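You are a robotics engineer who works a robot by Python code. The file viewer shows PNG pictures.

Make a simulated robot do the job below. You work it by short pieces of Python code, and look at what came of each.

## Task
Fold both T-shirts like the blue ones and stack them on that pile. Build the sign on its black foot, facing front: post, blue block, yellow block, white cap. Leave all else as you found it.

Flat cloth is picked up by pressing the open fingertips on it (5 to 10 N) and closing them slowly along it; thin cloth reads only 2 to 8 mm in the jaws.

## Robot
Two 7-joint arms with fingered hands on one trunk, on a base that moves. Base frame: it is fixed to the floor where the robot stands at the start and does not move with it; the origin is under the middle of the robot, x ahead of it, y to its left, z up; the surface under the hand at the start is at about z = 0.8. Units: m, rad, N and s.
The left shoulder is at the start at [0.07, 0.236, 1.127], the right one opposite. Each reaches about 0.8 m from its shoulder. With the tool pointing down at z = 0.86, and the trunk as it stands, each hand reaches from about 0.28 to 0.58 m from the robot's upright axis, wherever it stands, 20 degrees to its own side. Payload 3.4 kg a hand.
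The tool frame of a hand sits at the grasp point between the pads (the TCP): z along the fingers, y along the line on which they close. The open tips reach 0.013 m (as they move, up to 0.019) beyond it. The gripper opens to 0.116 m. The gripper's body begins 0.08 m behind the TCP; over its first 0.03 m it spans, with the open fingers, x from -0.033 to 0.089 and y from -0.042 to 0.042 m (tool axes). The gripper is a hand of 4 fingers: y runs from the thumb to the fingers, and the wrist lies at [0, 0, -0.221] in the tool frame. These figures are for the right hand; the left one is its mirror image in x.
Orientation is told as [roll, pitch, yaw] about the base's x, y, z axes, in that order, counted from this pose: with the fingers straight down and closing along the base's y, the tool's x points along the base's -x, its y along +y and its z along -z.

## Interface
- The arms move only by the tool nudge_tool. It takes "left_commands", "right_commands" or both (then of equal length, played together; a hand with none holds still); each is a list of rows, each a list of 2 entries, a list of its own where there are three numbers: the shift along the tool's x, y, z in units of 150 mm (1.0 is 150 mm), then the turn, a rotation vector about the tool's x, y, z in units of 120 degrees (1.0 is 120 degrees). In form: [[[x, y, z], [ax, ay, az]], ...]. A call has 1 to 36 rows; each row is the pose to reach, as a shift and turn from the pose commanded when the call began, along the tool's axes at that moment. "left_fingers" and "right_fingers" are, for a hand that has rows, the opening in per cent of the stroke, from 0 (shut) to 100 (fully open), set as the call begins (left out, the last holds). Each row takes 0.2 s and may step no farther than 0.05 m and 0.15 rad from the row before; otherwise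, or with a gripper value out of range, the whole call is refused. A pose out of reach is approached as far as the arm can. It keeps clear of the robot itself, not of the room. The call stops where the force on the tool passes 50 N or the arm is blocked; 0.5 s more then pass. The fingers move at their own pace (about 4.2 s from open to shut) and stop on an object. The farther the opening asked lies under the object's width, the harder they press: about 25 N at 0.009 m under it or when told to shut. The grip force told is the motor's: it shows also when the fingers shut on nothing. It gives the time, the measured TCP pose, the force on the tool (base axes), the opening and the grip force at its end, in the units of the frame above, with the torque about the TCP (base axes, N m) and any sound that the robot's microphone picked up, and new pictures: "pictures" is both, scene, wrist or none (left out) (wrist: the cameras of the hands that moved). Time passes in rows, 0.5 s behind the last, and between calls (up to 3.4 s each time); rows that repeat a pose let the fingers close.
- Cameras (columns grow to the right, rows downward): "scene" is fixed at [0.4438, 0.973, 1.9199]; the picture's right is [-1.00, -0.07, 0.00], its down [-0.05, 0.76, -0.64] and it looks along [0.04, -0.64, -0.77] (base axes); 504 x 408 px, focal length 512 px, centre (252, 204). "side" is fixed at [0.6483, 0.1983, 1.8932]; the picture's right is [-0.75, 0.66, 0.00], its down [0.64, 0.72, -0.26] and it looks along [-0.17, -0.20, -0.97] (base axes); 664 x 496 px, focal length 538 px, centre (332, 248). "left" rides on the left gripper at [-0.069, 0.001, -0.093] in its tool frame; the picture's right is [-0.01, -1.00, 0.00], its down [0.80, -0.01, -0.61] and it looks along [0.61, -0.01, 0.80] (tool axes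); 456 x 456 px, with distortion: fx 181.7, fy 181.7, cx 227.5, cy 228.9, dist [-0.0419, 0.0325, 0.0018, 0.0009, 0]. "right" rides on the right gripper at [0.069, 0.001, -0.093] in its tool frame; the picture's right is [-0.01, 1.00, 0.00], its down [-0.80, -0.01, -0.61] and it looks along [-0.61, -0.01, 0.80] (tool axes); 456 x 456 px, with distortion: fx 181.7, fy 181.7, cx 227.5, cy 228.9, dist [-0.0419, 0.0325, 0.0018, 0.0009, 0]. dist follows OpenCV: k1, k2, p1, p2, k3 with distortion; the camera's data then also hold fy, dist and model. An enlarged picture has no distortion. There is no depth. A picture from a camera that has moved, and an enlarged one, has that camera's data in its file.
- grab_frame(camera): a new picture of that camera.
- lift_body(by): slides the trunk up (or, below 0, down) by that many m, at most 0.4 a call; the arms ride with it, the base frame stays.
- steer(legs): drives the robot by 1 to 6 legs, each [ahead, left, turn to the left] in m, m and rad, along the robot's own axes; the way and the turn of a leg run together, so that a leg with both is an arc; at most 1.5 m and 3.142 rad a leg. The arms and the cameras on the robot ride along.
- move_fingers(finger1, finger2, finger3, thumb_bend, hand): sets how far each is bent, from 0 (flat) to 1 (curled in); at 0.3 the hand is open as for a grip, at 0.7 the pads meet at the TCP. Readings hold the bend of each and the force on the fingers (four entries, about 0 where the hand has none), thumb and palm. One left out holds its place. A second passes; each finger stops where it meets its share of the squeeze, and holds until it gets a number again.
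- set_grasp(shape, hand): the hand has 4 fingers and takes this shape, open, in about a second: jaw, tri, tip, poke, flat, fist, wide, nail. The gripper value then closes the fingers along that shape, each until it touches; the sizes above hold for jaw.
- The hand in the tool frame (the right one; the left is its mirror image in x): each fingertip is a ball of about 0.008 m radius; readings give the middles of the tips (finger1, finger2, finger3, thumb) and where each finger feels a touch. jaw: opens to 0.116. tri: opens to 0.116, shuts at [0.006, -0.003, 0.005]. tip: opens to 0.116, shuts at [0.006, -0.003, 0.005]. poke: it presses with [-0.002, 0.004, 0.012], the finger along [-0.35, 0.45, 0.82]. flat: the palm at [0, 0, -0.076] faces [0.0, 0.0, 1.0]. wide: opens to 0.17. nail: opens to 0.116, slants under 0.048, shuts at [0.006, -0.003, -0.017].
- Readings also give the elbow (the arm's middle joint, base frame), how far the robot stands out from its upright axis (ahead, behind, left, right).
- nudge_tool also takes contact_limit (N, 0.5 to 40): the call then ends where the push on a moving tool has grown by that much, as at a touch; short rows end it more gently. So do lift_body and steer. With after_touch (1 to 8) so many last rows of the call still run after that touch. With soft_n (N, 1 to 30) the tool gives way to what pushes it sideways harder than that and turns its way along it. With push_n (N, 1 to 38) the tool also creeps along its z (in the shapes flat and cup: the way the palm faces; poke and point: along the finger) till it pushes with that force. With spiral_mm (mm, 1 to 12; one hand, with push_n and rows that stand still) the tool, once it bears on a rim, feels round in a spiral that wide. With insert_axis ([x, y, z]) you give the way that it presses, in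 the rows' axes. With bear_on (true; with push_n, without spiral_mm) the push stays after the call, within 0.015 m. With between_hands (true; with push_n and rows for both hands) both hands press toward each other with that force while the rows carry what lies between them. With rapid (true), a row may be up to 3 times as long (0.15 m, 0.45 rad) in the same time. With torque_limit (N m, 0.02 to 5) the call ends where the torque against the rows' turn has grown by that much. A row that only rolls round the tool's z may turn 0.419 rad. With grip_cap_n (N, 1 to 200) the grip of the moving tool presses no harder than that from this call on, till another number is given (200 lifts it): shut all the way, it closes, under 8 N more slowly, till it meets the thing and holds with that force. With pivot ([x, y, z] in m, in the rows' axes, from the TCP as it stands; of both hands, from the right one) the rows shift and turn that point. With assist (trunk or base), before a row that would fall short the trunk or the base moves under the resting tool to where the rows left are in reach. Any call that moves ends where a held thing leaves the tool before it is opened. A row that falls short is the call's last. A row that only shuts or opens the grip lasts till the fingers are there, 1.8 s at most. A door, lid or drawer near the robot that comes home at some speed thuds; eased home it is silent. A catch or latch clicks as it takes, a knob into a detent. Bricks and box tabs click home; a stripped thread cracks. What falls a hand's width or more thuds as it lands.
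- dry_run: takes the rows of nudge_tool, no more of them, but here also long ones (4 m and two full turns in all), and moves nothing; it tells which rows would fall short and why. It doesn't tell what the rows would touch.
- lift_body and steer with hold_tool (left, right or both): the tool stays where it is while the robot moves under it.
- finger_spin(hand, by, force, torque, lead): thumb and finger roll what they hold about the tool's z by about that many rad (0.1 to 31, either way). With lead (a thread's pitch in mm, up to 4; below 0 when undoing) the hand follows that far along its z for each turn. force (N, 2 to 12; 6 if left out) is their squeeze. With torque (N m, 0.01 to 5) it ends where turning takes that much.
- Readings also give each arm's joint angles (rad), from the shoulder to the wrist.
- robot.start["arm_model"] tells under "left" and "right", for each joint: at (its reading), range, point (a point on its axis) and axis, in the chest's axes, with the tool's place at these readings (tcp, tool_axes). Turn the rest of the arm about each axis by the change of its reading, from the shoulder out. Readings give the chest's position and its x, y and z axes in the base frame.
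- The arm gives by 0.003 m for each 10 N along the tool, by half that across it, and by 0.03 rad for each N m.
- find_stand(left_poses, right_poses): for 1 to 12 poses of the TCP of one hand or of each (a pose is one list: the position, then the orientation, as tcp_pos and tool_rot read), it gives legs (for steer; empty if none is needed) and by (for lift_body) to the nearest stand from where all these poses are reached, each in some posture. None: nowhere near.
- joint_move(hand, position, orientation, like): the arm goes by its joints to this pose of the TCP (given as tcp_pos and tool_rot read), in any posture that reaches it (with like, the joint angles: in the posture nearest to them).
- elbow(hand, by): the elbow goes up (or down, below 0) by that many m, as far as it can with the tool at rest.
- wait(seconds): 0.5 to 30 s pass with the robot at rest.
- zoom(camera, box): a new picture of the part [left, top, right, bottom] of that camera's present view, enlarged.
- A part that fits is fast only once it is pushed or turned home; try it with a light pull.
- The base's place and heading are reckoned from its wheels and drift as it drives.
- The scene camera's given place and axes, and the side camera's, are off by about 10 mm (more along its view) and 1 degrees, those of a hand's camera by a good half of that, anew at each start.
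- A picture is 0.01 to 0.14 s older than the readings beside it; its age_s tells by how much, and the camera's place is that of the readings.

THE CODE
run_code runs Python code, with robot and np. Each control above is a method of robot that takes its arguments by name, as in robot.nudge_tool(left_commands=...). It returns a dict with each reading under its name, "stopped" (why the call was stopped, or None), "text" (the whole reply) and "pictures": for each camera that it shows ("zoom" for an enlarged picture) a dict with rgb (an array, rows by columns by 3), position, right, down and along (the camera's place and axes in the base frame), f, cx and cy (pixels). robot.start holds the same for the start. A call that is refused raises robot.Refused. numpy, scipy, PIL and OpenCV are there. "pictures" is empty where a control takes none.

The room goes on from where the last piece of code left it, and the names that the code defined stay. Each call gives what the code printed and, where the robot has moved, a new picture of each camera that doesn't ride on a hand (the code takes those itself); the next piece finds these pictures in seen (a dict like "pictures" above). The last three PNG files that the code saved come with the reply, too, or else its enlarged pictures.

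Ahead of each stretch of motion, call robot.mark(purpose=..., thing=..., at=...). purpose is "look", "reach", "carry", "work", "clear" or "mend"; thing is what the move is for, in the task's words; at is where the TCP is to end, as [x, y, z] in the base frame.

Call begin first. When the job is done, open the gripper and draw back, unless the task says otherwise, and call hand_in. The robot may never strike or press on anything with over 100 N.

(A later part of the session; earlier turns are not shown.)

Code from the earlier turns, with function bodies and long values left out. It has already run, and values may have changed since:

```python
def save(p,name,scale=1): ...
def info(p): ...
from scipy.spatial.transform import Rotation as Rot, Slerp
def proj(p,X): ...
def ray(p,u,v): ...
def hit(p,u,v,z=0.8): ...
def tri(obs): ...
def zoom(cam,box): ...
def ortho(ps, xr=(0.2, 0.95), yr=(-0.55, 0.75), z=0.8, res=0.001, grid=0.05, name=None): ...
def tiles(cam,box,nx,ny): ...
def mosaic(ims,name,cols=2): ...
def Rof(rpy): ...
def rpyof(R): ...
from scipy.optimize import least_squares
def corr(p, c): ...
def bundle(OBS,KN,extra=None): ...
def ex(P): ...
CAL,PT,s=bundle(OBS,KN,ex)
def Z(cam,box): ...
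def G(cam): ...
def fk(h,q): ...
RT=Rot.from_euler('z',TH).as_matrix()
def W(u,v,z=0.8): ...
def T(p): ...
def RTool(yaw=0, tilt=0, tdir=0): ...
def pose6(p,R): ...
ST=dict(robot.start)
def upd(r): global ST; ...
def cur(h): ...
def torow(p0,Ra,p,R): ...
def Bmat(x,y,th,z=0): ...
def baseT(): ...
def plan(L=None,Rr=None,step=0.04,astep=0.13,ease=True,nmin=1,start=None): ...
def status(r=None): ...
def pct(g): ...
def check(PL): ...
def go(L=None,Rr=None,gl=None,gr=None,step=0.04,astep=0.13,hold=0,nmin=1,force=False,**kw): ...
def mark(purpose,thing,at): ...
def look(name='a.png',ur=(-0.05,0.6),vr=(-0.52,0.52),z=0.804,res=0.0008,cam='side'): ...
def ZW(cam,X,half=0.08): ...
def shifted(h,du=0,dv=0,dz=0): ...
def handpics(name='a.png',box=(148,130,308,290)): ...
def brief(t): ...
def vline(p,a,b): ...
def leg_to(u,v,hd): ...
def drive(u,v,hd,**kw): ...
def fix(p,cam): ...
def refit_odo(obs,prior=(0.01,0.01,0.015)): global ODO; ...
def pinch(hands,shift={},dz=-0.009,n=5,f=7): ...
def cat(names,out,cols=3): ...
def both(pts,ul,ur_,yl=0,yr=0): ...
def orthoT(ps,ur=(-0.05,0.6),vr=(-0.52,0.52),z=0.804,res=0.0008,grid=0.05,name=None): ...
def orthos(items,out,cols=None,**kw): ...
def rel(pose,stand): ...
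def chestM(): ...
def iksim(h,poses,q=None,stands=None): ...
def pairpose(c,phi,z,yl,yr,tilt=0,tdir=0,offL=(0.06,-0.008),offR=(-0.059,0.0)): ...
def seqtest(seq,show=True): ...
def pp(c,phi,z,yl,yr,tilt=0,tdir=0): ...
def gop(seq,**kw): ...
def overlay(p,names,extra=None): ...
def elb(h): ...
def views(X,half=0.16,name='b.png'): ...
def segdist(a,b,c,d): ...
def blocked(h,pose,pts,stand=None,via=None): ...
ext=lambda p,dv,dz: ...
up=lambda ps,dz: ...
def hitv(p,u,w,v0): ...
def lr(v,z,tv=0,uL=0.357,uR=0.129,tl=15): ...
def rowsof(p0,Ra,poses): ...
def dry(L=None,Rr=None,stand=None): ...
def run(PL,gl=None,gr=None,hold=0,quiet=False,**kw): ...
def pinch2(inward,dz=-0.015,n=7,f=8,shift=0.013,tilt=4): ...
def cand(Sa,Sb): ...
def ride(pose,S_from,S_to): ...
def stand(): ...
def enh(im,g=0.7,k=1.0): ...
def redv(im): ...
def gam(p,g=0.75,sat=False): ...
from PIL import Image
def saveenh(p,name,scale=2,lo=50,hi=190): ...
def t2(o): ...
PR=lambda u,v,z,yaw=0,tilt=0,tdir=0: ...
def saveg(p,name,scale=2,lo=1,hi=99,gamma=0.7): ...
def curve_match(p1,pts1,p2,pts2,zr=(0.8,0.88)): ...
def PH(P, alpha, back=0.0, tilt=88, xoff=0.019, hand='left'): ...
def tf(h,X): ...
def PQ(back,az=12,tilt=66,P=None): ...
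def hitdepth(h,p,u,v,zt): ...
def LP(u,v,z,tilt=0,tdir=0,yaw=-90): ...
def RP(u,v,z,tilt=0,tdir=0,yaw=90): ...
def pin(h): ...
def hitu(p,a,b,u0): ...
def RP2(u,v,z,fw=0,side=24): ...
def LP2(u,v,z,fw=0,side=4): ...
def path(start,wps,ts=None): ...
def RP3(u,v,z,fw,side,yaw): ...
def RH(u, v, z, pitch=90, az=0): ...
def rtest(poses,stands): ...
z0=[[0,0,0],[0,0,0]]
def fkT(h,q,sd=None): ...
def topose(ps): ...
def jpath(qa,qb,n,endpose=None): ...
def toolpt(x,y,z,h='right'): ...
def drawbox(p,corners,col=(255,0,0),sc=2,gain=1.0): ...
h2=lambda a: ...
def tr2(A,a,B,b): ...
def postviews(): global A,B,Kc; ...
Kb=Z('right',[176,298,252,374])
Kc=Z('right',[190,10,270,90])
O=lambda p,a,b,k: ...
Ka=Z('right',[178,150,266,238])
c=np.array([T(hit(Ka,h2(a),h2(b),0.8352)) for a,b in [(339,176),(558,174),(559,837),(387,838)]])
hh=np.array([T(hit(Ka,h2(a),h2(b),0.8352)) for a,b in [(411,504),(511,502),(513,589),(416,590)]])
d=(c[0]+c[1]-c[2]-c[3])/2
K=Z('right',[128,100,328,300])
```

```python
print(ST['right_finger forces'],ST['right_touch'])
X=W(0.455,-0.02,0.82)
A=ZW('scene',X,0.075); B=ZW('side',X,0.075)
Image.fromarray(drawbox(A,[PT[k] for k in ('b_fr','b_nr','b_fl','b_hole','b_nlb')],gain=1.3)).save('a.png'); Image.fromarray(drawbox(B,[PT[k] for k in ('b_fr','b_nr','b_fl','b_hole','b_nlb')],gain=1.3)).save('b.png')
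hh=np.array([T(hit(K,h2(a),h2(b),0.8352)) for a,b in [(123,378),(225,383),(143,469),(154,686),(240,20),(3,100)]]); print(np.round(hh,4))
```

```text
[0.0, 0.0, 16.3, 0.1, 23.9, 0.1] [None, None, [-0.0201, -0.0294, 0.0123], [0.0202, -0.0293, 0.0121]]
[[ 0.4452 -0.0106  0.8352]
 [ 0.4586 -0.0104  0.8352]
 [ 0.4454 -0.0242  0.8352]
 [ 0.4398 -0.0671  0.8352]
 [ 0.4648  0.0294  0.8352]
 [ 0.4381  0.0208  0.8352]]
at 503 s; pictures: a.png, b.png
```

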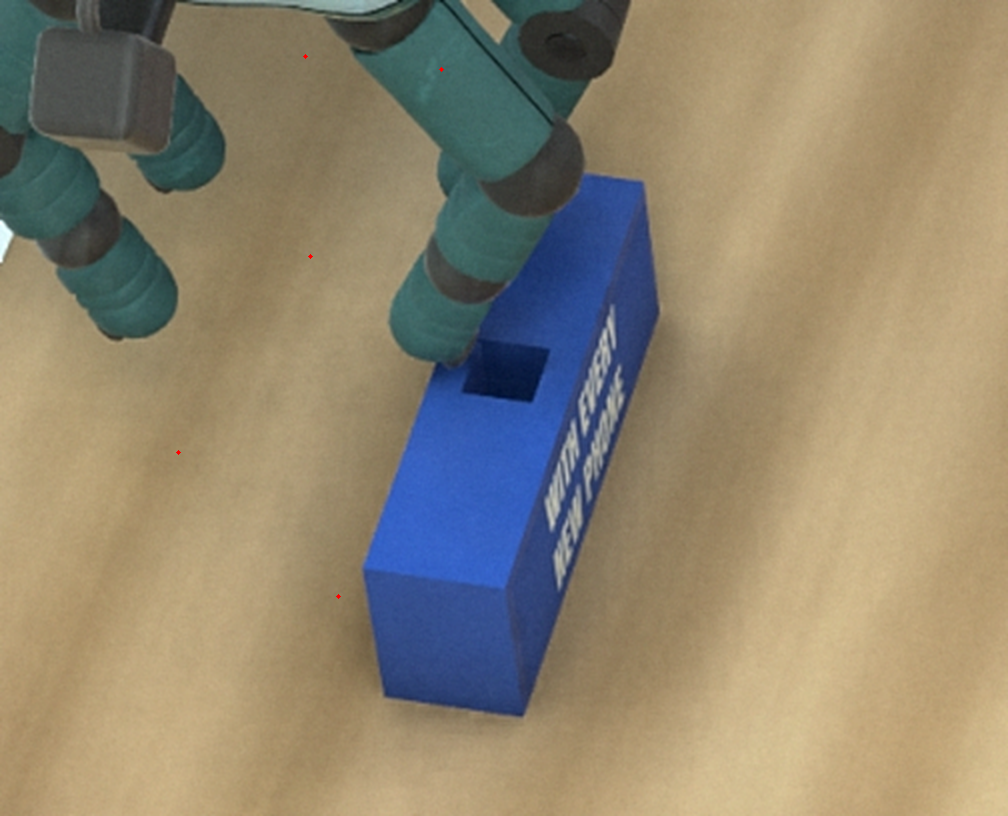

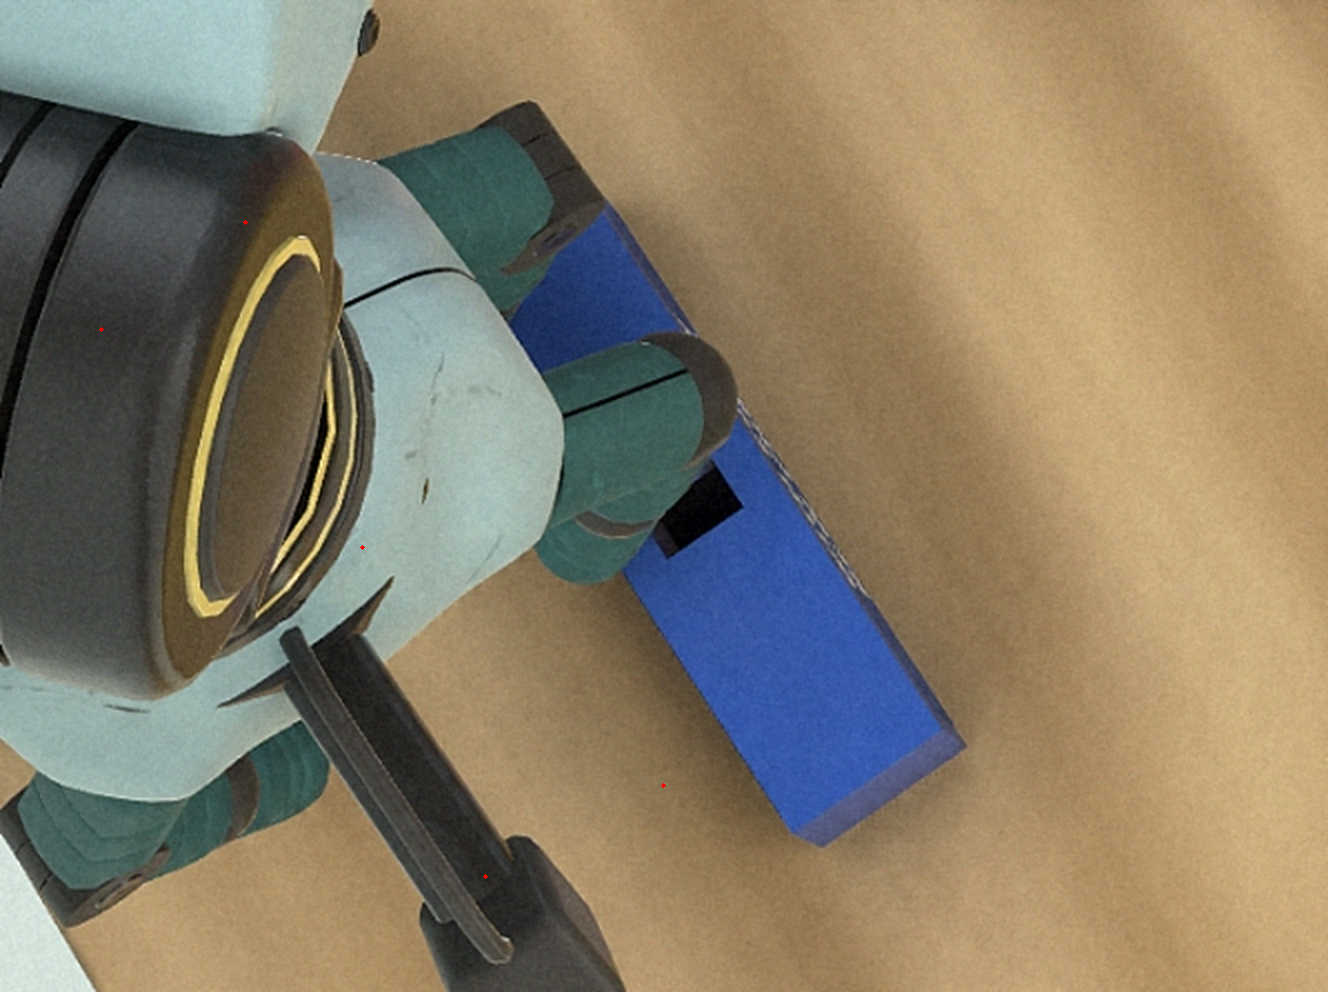

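```python
def run2(PL,base,gl=None,gr=None,**kw):
    a=dict(kw)
    for h in PL: a[h+'_commands']=rowsof(*base[h],PL[h])
    if gr is not None: a['right_fingers']=pct(gr)
    r=upd(robot.nudge_tool(**a)); status(r); return r
cs_=[tr2(A,(364,569),B,(792,831)),tr2(A,(506,589),B,(941,729))]; print(np.round([T(x) for x in cs_],4))
print(np.round(T(hit(A,h2(643),h2(182),0.8352)),4),np.round(T(hit(A,h2(506),h2(371),0.8352)),4))
mark('mend','blue block',W(0.452,-0.017,0.868))
cmd=PR(0.4943,-0.0363,0.830,-86.7)
PL={'right':[PR(0.4943,-0.0363,0.843,-86.7),PR(0.4943,-0.0363,0.858,-86.7),PR(0.490,-0.034,0.868,-87),PR(0.477,-0.028,0.872,-87.7),PR(0.462,-0.0215,0.871,-88.4),PR(0.452,-0.0172,0.868,-88.8)]}
r=run2(PL,{'right':cmd})
K=Z('right',[128,100,328,300]); save(K,'K.png',2)
```

```text
[[0.4642 0.0334 0.8342]
 [0.4384 0.0331 0.8346]]
[ 0.4401 -0.066   0.8352] [ 0.4521 -0.016   0.8352]
left T [0.1687 0.5121 0.9159] z-ax [ 0. -0. -1.] y-ax [-0.26  0.97 -0.  ] F [-1.1 -0.2  0.2] gap 0.0449 grip 0.1 q [1.81, 1.57, -2.05, 2.19, -1.72, 1.37, -0.94]
right T [ 0.4519 -0.0174  0.8681] z-ax [ 0. -0. -1.] y-ax [1.   0.02 0.  ] F [-0.2 -0.9 -0.4] gap 0.0418 grip 0.0 q [0.84, 0.74, -0.95, 1.63, 1.06, -1.66, 0.93]
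   right joints allow a turn about the tool's z of : [2.443, -4.014]
t 505.0 base (array([-0.0876,  0.0749]), np.float64(15.07), 1.208)
at 505 s; pictures: scene, side, K.png
```

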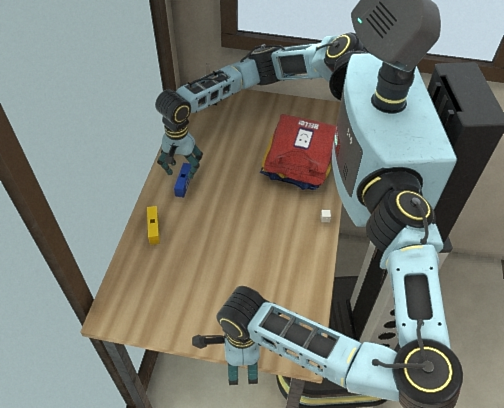

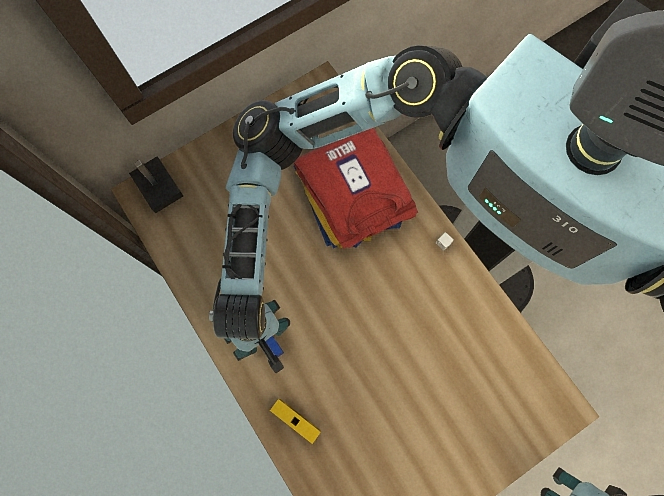

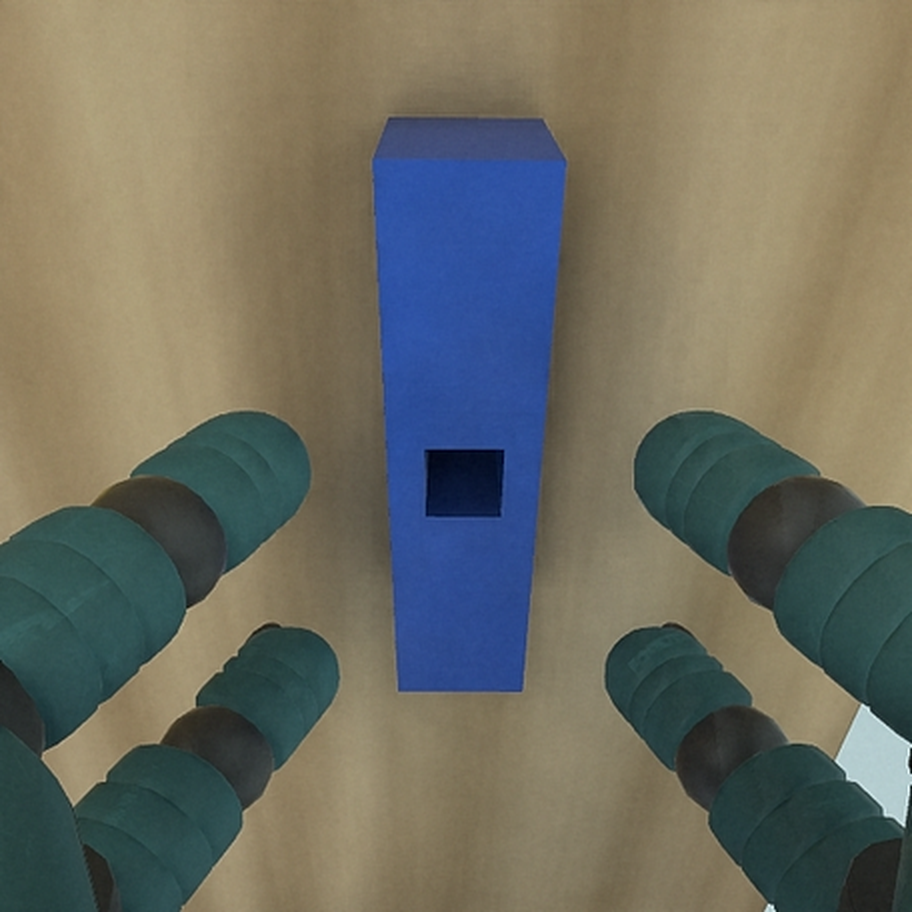

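```python
def blockfit(K,px,z=0.8352):
    c=np.array([T(hit(K,h2(a),h2(b),z)) for a,b in px]); d=(c[0]+c[1]-c[2]-c[3])/2
    az=np.degrees(np.arctan2(d[1],d[0])); print('centre',np.round(c.mean(0),4),'az %.2f len %.4f'%(az,np.linalg.norm(d))); return c.mean(0),az
c,az=blockfit(K,[(372,159),(567,160),(523,691),(398,691)])
mark('reach','blue block',W(c[0],c[1],0.830))
r=go(None,[PR(c[0],c[1],0.855,az-180),PR(c[0],c[1],0.830,az-180)],step=0.01,contact_limit=6)
K=Z('right',[128,100,328,300]); save(K,'K.png',2)
```

```text
centre [ 0.4517 -0.0172  0.8352] az 90.71 len 0.0997
left T [0.1686 0.5122 0.9157] z-ax [ 0. -0. -1.] y-ax [-0.26  0.97 -0.  ] F [-1.  -0.2  0.2] gap 0.0449 grip 0.0 q [1.81, 1.57, -2.05, 2.19, -1.72, 1.37, -0.94]
right T [ 0.4519 -0.0174  0.8298] z-ax [-0. -0. -1.] y-ax [ 1.    0.01 -0.  ] F [-0.4 -0.1  0.3] gap 0.0418 grip 0.0 q [0.79, 0.72, -0.98, 1.57, 1.01, -1.58, 0.92]
   right joints allow a turn about the tool's z of : [2.793, -4.014]
t 507.3 base (array([-0.0876,  0.0749]), np.float64(15.07), 1.208)
at 507 s; pictures: scene, side, K.png
```

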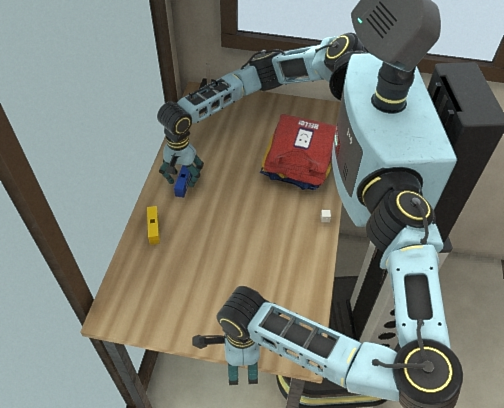

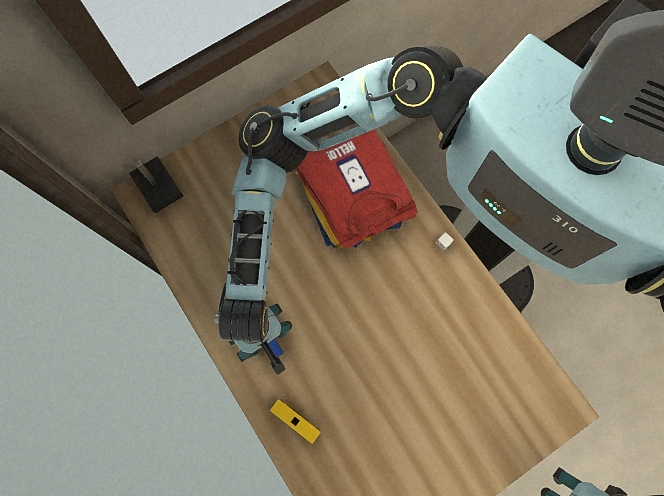

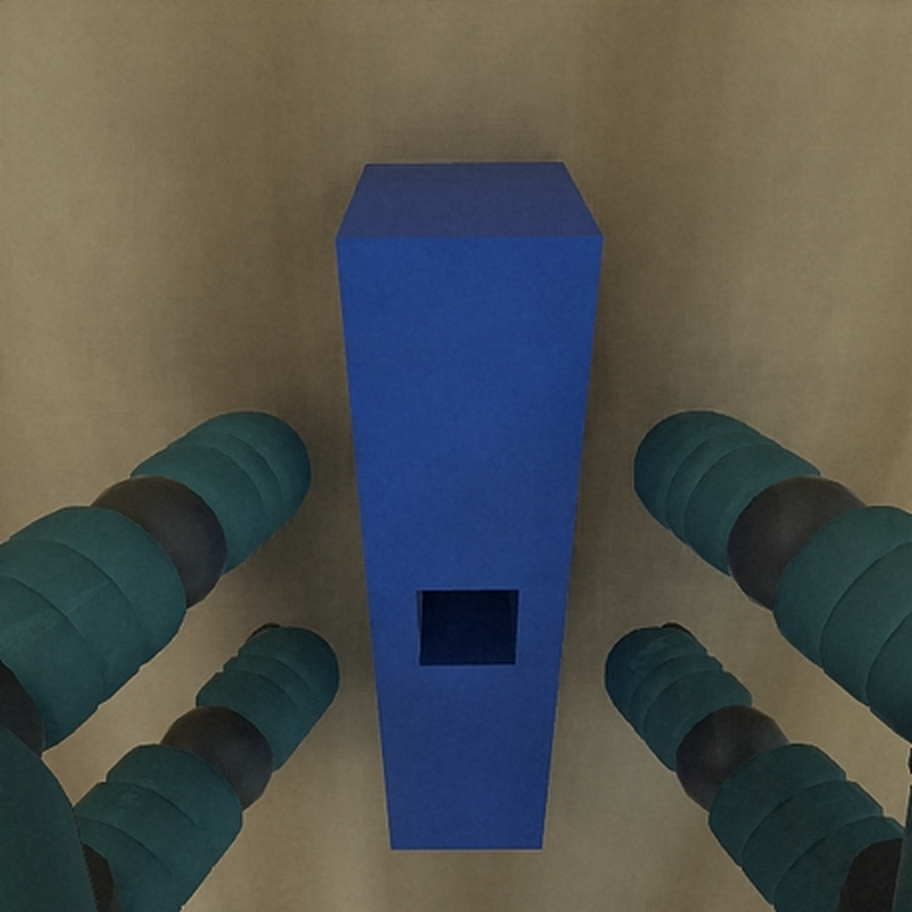

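```python
r=upd(robot.nudge_tool(right_commands=[z0],right_fingers=0)); status(r)
print(ST['right_fingertips'],ST['right_finger forces'],ST.get('right_touch'))
K0=K; K=Z('right',[128,100,328,300]); save(K,'K.png',2)
```

```text
left T [0.1686 0.5122 0.9157] z-ax [ 0. -0. -1.] y-ax [-0.26  0.97 -0.  ] F [-1.1 -0.1  0.4] gap 0.0449 grip 0.1 q [1.81, 1.57, -2.05, 2.19, -1.72, 1.37, -0.94]
right T [ 0.4518 -0.0173  0.8295] z-ax [-0. -0. -1.] y-ax [ 1.    0.01 -0.  ] F [-0.4 -0.3  0.5] gap 0.0212 grip 24.6 q [0.79, 0.72, -0.98, 1.57, 1.01, -1.58, 0.92]
   right joints allow a turn about the tool's z of : [2.793, -4.014]
t 508.9 base (array([-0.0876,  0.0749]), np.float64(15.07), 1.208)
[[0.0186, 0.0209, 0.0036], [-0.0188, 0.0195, 0.004], [-0.0191, -0.0169, 0.0039], [0.0182, -0.0165, 0.0042]] [23.8, 23.2, 21.7, 0.0, 25.2, 0.1] [[0.0188, 0.0146, 0.0038], [-0.0182, 0.0141, 0.0044], [-0.0189, -0.0124, 0.0045], [0.0178, -0.0114, 0.0036]]
at 509 s; pictures: scene, side, K.png
```

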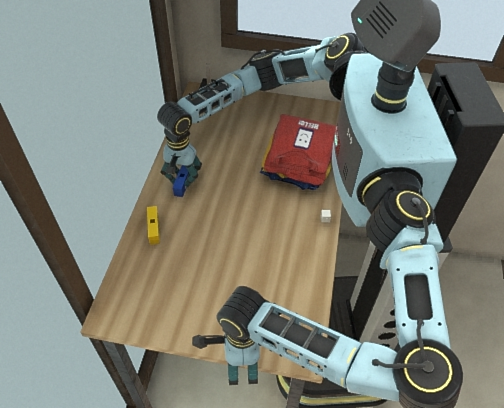

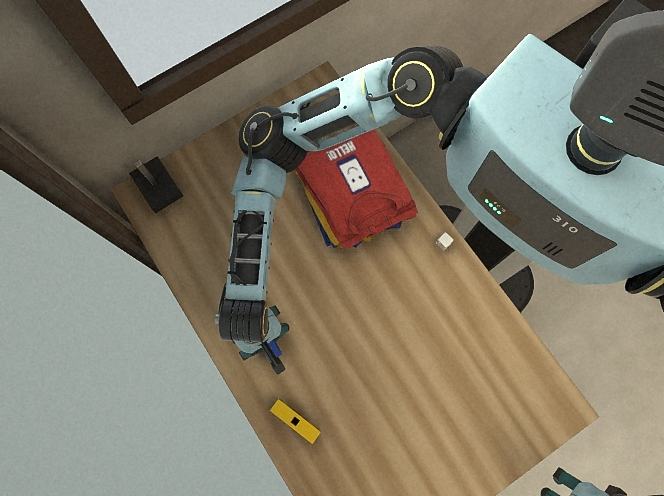

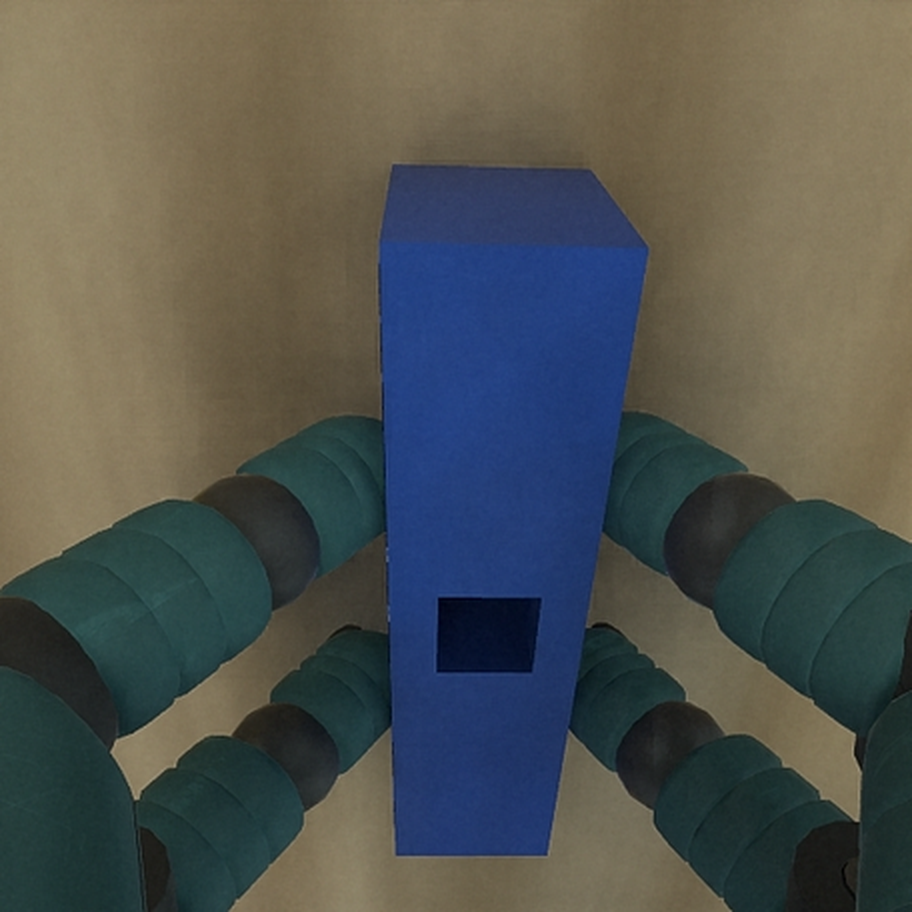

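```python
BD=np.array([0.013,0.05,0.035]); HW=0.0066
# block frame: origin at the bottom centre; x = thickness (+u), y = length (+v), z up
BP={'nl':(-1,1,1),'fl':(1,1,1),'fr':(1,-1,1),'nr':(-1,-1,1),'nlb':(-1,1,0),'flb':(1,1,0),'nrb':(-1,-1,0),'frb':(1,-1,0)}
BP={k:np.array(v)*BD for k,v in BP.items()}
BP.update({'hnl':np.array([-HW,HW,0.035]),'hfl':np.array([HW,HW,0.035]),'hfr':np.array([HW,-HW,0.035]),'hnr':np.array([-HW,-HW,0.035])})
def fitpose(obs,x0,P=None,prior=None):
    P=P or BP
    def res(x):
        R=RT@Rot.from_rotvec(x[3:]).as_matrix(); o=[]
        for p,a,b,k in obs: o+=list(proj(p,W(*x[:3])+R@P[k])-[h2(a),h2(b)])
        if prior is not None: o+=list((x-x0)/prior)
        return o
    s=least_squares(res,np.array(x0,float),x_scale=[.001]*3+[.02]*3)
    print('pos',np.round(s.x[:3],4),'rot deg',np.round(np.degrees(s.x[3:]),2),'rms %.2f'%np.sqrt(np.mean(np.square(s.fun))))
    return W(*s.x[:3]),RT@Rot.from_rotvec(s.x[3:]).as_matrix()
keys=['nlb','flb','nl','fl','fr','nr','hnl','hfl','hfr','hnr']
o0=[(K0,a,b,k) for (a,b),k in zip([(366,164),(563,162),(336,238),(604,237),(542,849),(390,849),(416,591),(519,590),(515,664),(420,664)],keys)]
o1=[(K,a,b,k) for (a,b),k in zip([(392,164),(589,170),(380,240),(649,248),(547,855),(396,855),(438,597),(541,598),(533,672),(437,672)],keys)]
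b0=fitpose(o0,[0.452,-0.017,0.8,0,0,0]); b1=fitpose(o1,[0.452,-0.017,0.8,0,0,0])
```

```text
pos [ 0.4515 -0.0171  0.8005] rot deg [0.54 0.19 0.6 ] rms 0.29
pos [ 0.4532 -0.0172  0.8014] rot deg [ 0.61  1.69 -1.35] rms 0.36
at 509 s; pictures: none, as the robot has not moved
```

```python
def setheld(pb,Rb):
    global HB
    p,R=cur('right'); HB=(R.T@(pb-p),R.T@Rb); print('in tool',np.round(HB[0],4))
def BPose(u,v,z,yaw=0.3):
    Rb=RT@Rot.from_euler('z',np.radians(yaw)).as_matrix(); R=Rb@HB[1].T
    return (W(u,v,z)-R@HB[0],R)
setheld(W(0.4534,-0.0173,0.8005),RT@Rot.from_rotvec(np.radians([0.07,1.5,-1.3])).as_matrix())
pt=T(PT['post_top'])
way=[shifted('right',0,-0.002,0.03),BPose(0.457,-0.09,0.90),BPose(0.468,-0.25,0.945),BPose(0.474,-0.38,0.946),BPose(pt[0],pt[1],0.934)]
PLs=plan(None,way,step=0.04)
o=iksim('right',PLs['right'])
for ps,x in zip(PLs['right'],o): print('  ',np.round(T(ps[0]),3),np.round(x[0],2),'elb',np.round(x[1],3),'%.4f'%x[2])
t=check(PLs); print(t)
if 'every row' in t:
    mark('carry','blue block',BPose(pt[0],pt[1],0.8253)[0])
    r=run(PLs); print(elb('right'))
    def hoverviews(z=0.935,half=0.075):
        global A,B,K
        X=W(0.474,-0.405,z)
        A=ZW('scene',X,half); B=ZW('side',X,half); K=Z('right',[128,100,328,300])
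        p,R=cur('right'); cs=[p+R@(HB[0]+HB[1]@v) for v in BP.values()]+[PT['post_top']]
        for q_,n in ((A,'a.png'),(B,'b.png'),(K,'K.png')): Image.fromarray(drawbox(q_,cs,gain=1.4)).save(n)
    hoverviews()
```

```text
in tool [0.0001 0.0016 0.029 ]
   [ 0.452 -0.018  0.85 ] [ 0.82  0.72 -0.96  1.59  1.03 -1.63  0.93] elb [ 0.253 -0.248  1.069] 0.0000
   [ 0.452 -0.031  0.884] [ 0.85  0.78 -0.92  1.66  1.08 -1.69  0.93] elb [ 0.253 -0.261  1.081] 0.0001
   [ 0.453 -0.058  0.909] [ 0.85  0.87 -0.88  1.72  1.13 -1.72  0.89] elb [ 0.247 -0.282  1.094] 0.0001
   [ 0.455 -0.089  0.928] [ 0.85  0.96 -0.83  1.76  1.19 -1.73  0.84] elb [ 0.237 -0.303  1.108] 0.0001
   [ 0.457 -0.123  0.944] [ 0.84  1.06 -0.79  1.77  1.24 -1.73  0.78] elb [ 0.226 -0.322  1.121] 0.0001
   [ 0.459 -0.157  0.957] [ 0.83  1.14 -0.75  1.77  1.29 -1.72  0.7 ] elb [ 0.214 -0.339  1.135] 0.0001
   [ 0.462 -0.193  0.967] [ 0.81  1.23 -0.72  1.74  1.34 -1.71  0.61] elb [ 0.201 -0.353  1.148] 0.0001
   [ 0.464 -0.229  0.973] [ 0.79  1.3  -0.7   1.7   1.38 -1.68  0.52] elb [ 0.188 -0.365  1.16 ] 0.0001
   [ 0.467 -0.266  0.974] [ 0.77  1.37 -0.69  1.64  1.42 -1.65  0.42] elb [ 0.177 -0.373  1.171] 0.0001
   [ 0.469 -0.303  0.975] [ 0.75  1.42 -0.69  1.56  1.45 -1.61  0.31] elb [ 0.169 -0.379  1.179] 0.0001
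   [ 0.47  -0.34   0.975] [ 0.74  1.45 -0.69  1.47  1.47 -1.59  0.2 ] elb [ 0.163 -0.382  1.185] 0.0001
   [ 0.472 -0.377  0.975] [ 0.74  1.46 -0.68  1.36  1.47 -1.59  0.08] elb [ 0.161 -0.383  1.187] 0.0002
   [ 0.472 -0.405  0.969] [ 0.74  1.45 -0.69  1.25  1.47 -1.57 -0.02] elb [ 0.163 -0.382  1.185] 0.0000
   [ 0.472 -0.419  0.963] [ 0.74  1.44 -0.69  1.2   1.46 -1.56 -0.07] elb [ 0.164 -0.381  1.183] 0.0000
every row is in reach
left T [0.1689 0.5111 0.9161] z-ax [ 0.  0. -1.] y-ax [-0.26  0.97 -0.  ] F [-1.2 -0.2  0.2] gap 0.0449 grip 0.1 q [1.81, 1.57, -2.05, 2.19, -1.71, 1.37, -0.94]
right T [ 0.4718 -0.4206  0.9607] z-ax [ 0.03  0.01 -1.  ] y-ax [1.   0.04 0.03] F [-0.2  0.1 -0.6] gap 0.0212 grip 24.5 q [0.67, 1.45, -0.62, 1.2, 1.47, -1.55, -0.07]
   right joints allow a turn about the tool's z of : [2.967, -2.793]
t 512.3 base (array([-0.0876,  0.0749]), np.float64(15.07), 1.208)
[ 0.16135924 -0.38277183  1.184     ]
at 512 s; pictures: scene, side, a.png, b.png, K.png
```

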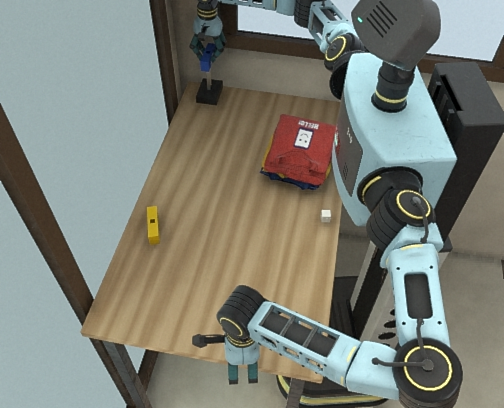

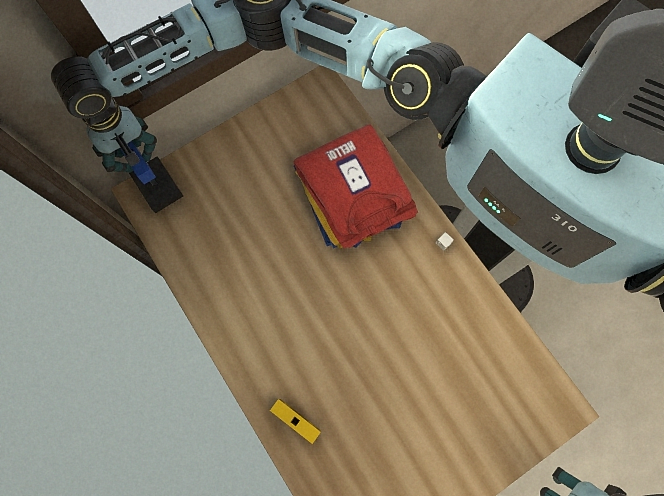

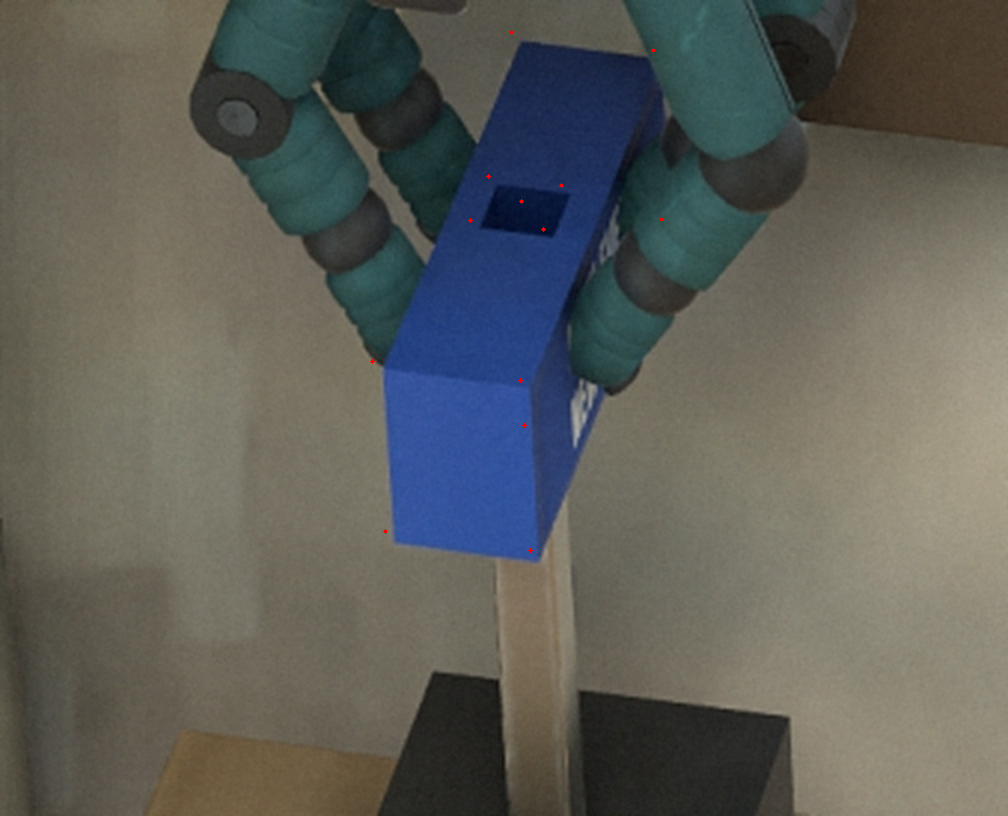

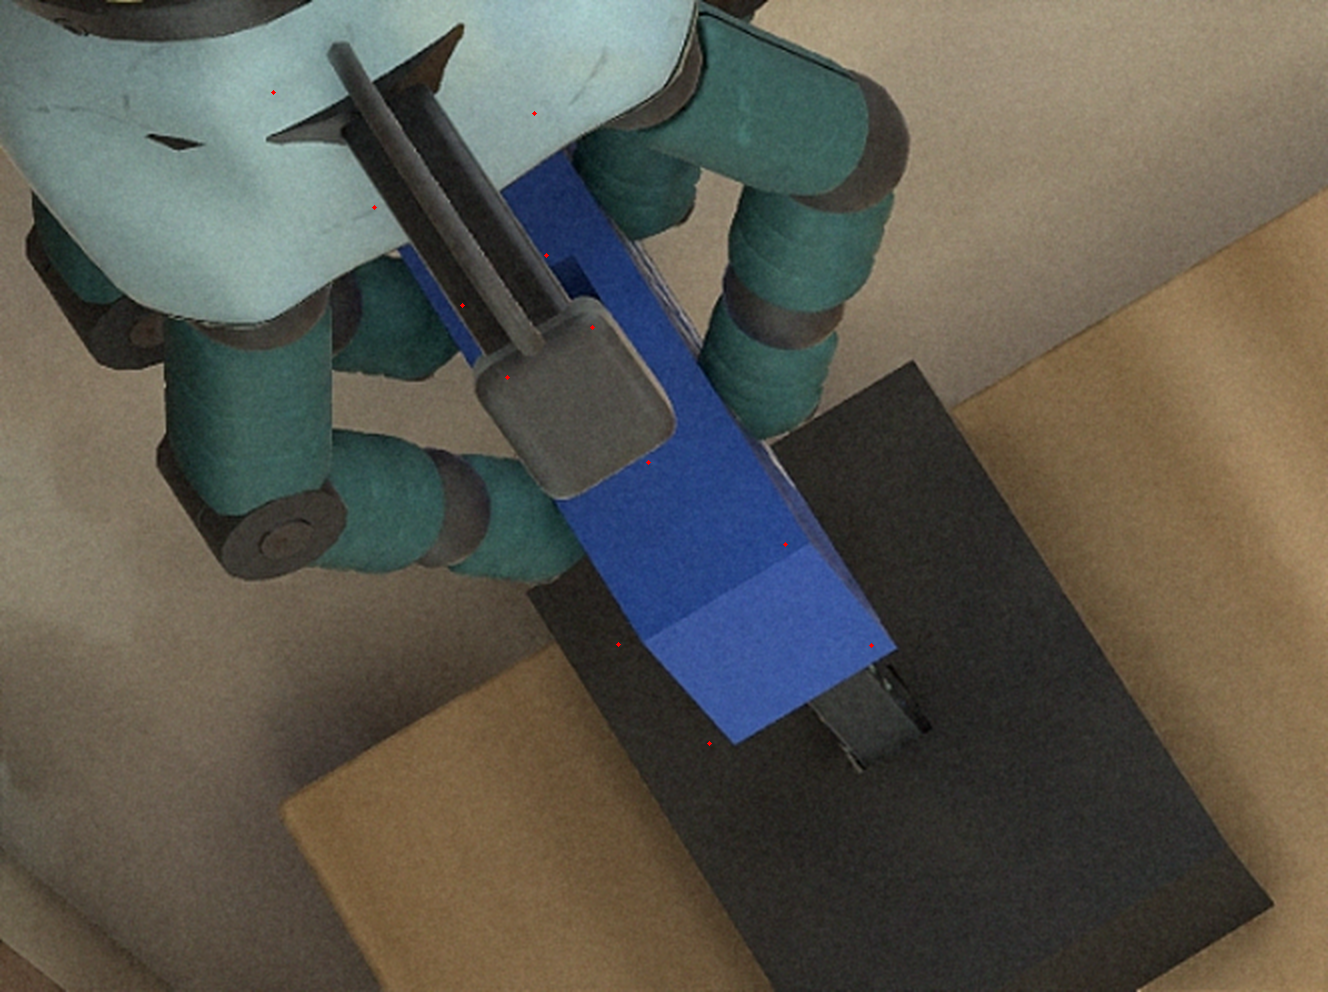

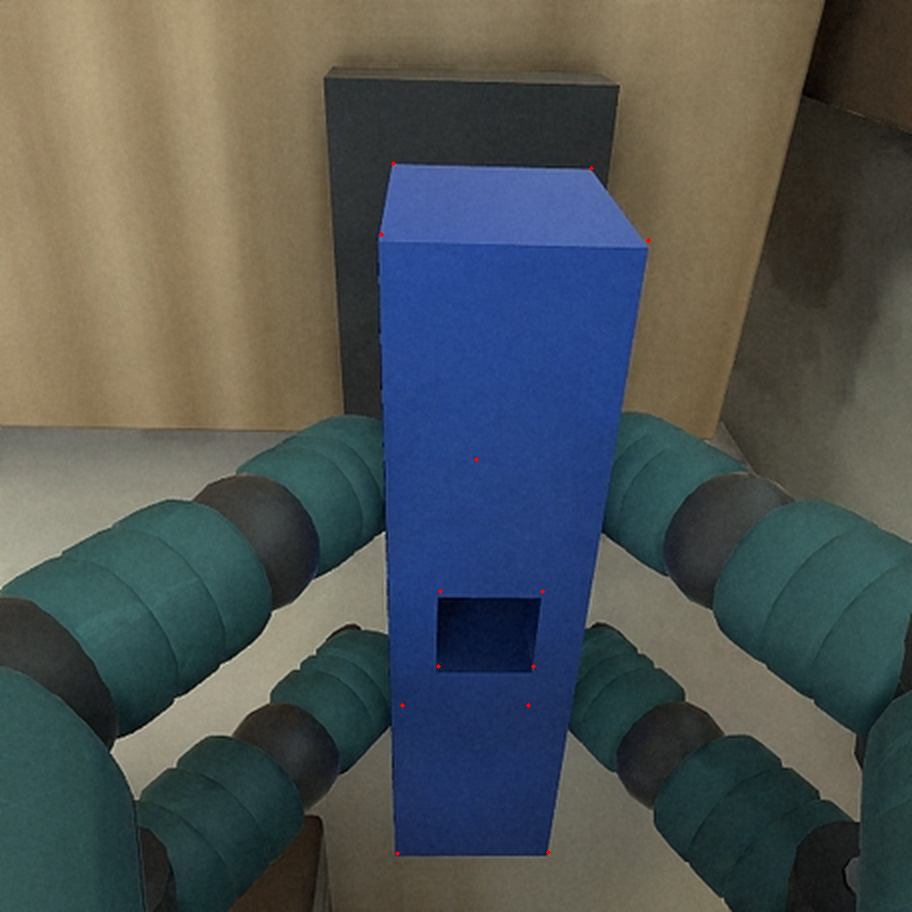

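```python
obs=[(A,385,368,'fl'),(A,531,385,'nl'),(A,394,543,'flb'),(A,540,562,'nlb'),(A,521,41,'fr'),(A,498,185,'hfr'),(A,569,193,'hnr'),(A,554,238,'hnl'),(A,480,229,'hfl'),
     (B,643,641,'fl'),(B,810,544,'nl'),(B,735,745,'flb'),(B,898,650,'nlb'),(B,575,256,'hnr')]
bf=fitpose(obs,[0.474,-0.419,0.932,0,0,0])
p,R=cur('right'); print('model',np.round(T(p+R@HB[0]),4),np.round(np.degrees(Rot.from_matrix(RT.T@R@HB[1]).as_rotvec()),2))
print('cmd tool',np.round(T(PLs['right'][-1][0]),4),'meas',np.round(T(p),4))
pb0=W(0.4744,-0.4181,0.8253); pt1=PT['post_top']
edge=[pb0+(pt1-pb0)*s+RT@np.array([a,b,0]) for s in (0,0.2,0.4,0.6) for a,b in ((0.006,0.006),(-0.006,0.006),(-0.006,-0.006))]
A3=ZW('scene',W(0.474,-0.418,0.865),0.05); Image.fromarray(drawbox(A3,edge+[PT['f_fr'],PT['f_nr']],gain=1.5)).save('a.png')
```

```text
pos [ 0.4716 -0.4174  0.9321] rot deg [ 1.09 -0.33  0.52] rms 0.98
model [ 0.4742 -0.4203  0.9318] [ 0.51 -0.09  0.31]
cmd tool [ 0.4723 -0.419   0.9629] meas [ 0.4718 -0.4206  0.9607]
at 512 s; pictures: a.png
```

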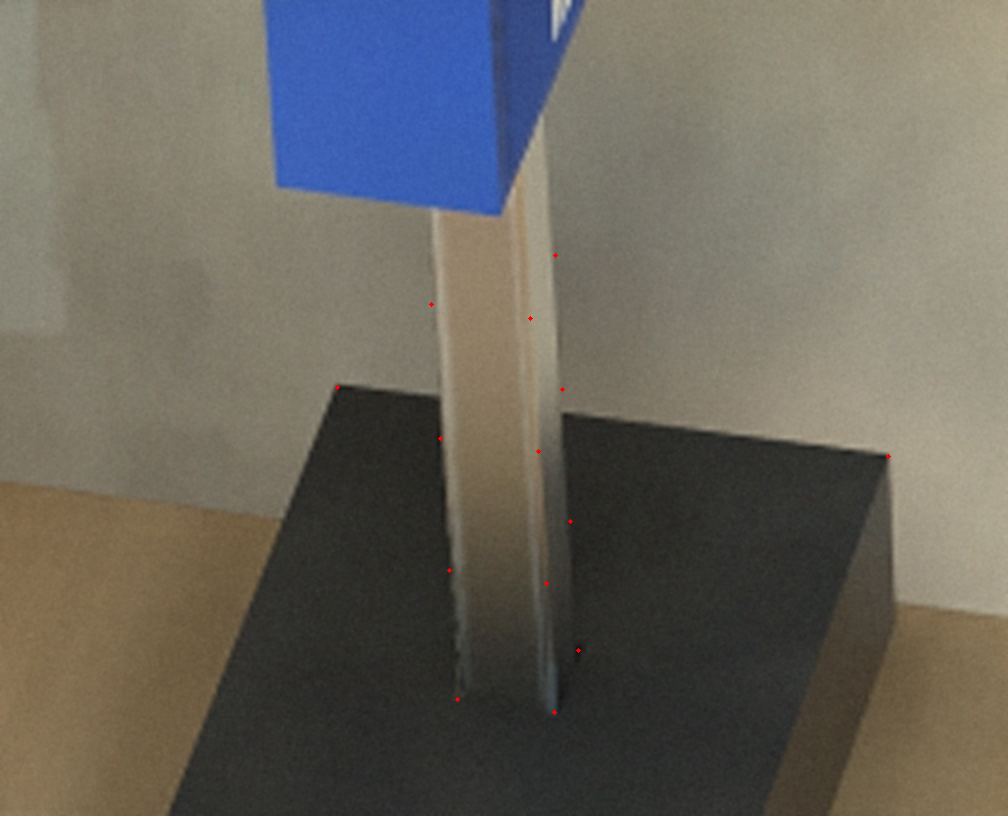

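```python
rr=robot.grab_frame(camera='right'); print(rr.keys()); g=rr['pictures']['right']
print({k:v for k,v in g.items() if k!='rgb'})
p=np.array(ST['right_tcp_pos']); R=Rof(ST['right_tool_rot'])
print(np.round(R.T@(np.array(g['position'])-p),4),np.round(R.T@np.array(g['along']),4),np.round(R.T@np.array(g['right']),4))
gl_=robot.grab_frame(camera='left')['pictures']['left']; p=np.array(ST['left_tcp_pos']); R=Rof(ST['left_tool_rot'])
print(np.round(R.T@(np.array(gl_['position'])-p),4),np.round(R.T@np.array(gl_['along']),4))
```

```text
dict_keys(['stopped', 'text', 'taken', 'pictures'])
{'position': array([ 0.6312, -0.3385,  1.0533]), 'right': array([ 0.9888, -0.1474,  0.0263]), 'down': array([-0.1333, -0.7862,  0.6035]), 'along': array([-0.0684, -0.6002, -0.7969]), 'f': 181.7, 'cx': 227.5, 'cy': 228.9, 'fy': 181.7, 'dist': array([-0.0419,  0.0325,  0.0018,  0.0009,  0.    ]), 'model': 'radial', 'age_s': 0.102}
[ 0.0693  0.0012 -0.0923] [-0.6071 -0.0057  0.7946] [-9.7e-03  1.0e+00 -3.0e-04]
[-0.0683  0.0011 -0.0917] [ 0.6058 -0.0058  0.7955]
at 512 s; pictures: none, as the robot has not moved
```

```python
setheld(bf[0],RT@Rot.from_rotvec(np.radians([0.9,-0.2,0.5])).as_matrix())
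r=go(None,[BPose(0.4746,-0.4188,0.926)],step=0.004,hold=1)
hoverviews()
```

```text
in tool [ 0.0031 -0.0008  0.0286]
left T [0.1689 0.5111 0.9161] z-ax [ 0.  0. -1.] y-ax [-0.26  0.97 -0.  ] F [-1.  -0.   0.5] gap 0.0449 grip 0.1 q [1.81, 1.57, -2.05, 2.19, -1.71, 1.37, -0.94]
right T [ 0.4746 -0.4213  0.9548] z-ax [ 0.02 -0.01 -1.  ] y-ax [1.   0.03 0.02] F [-0.3 -0.2 -0.2] gap 0.0212 grip 24.7 q [0.68, 1.42, -0.63, 1.18, 1.43, -1.56, -0.06]
   right joints allow a turn about the tool's z of : [2.967, -2.793]
t 513.4 base (array([-0.0876,  0.0749]), np.float64(15.07), 1.208)
at 513 s; pictures: scene, side, a.png, b.png, K.png
```

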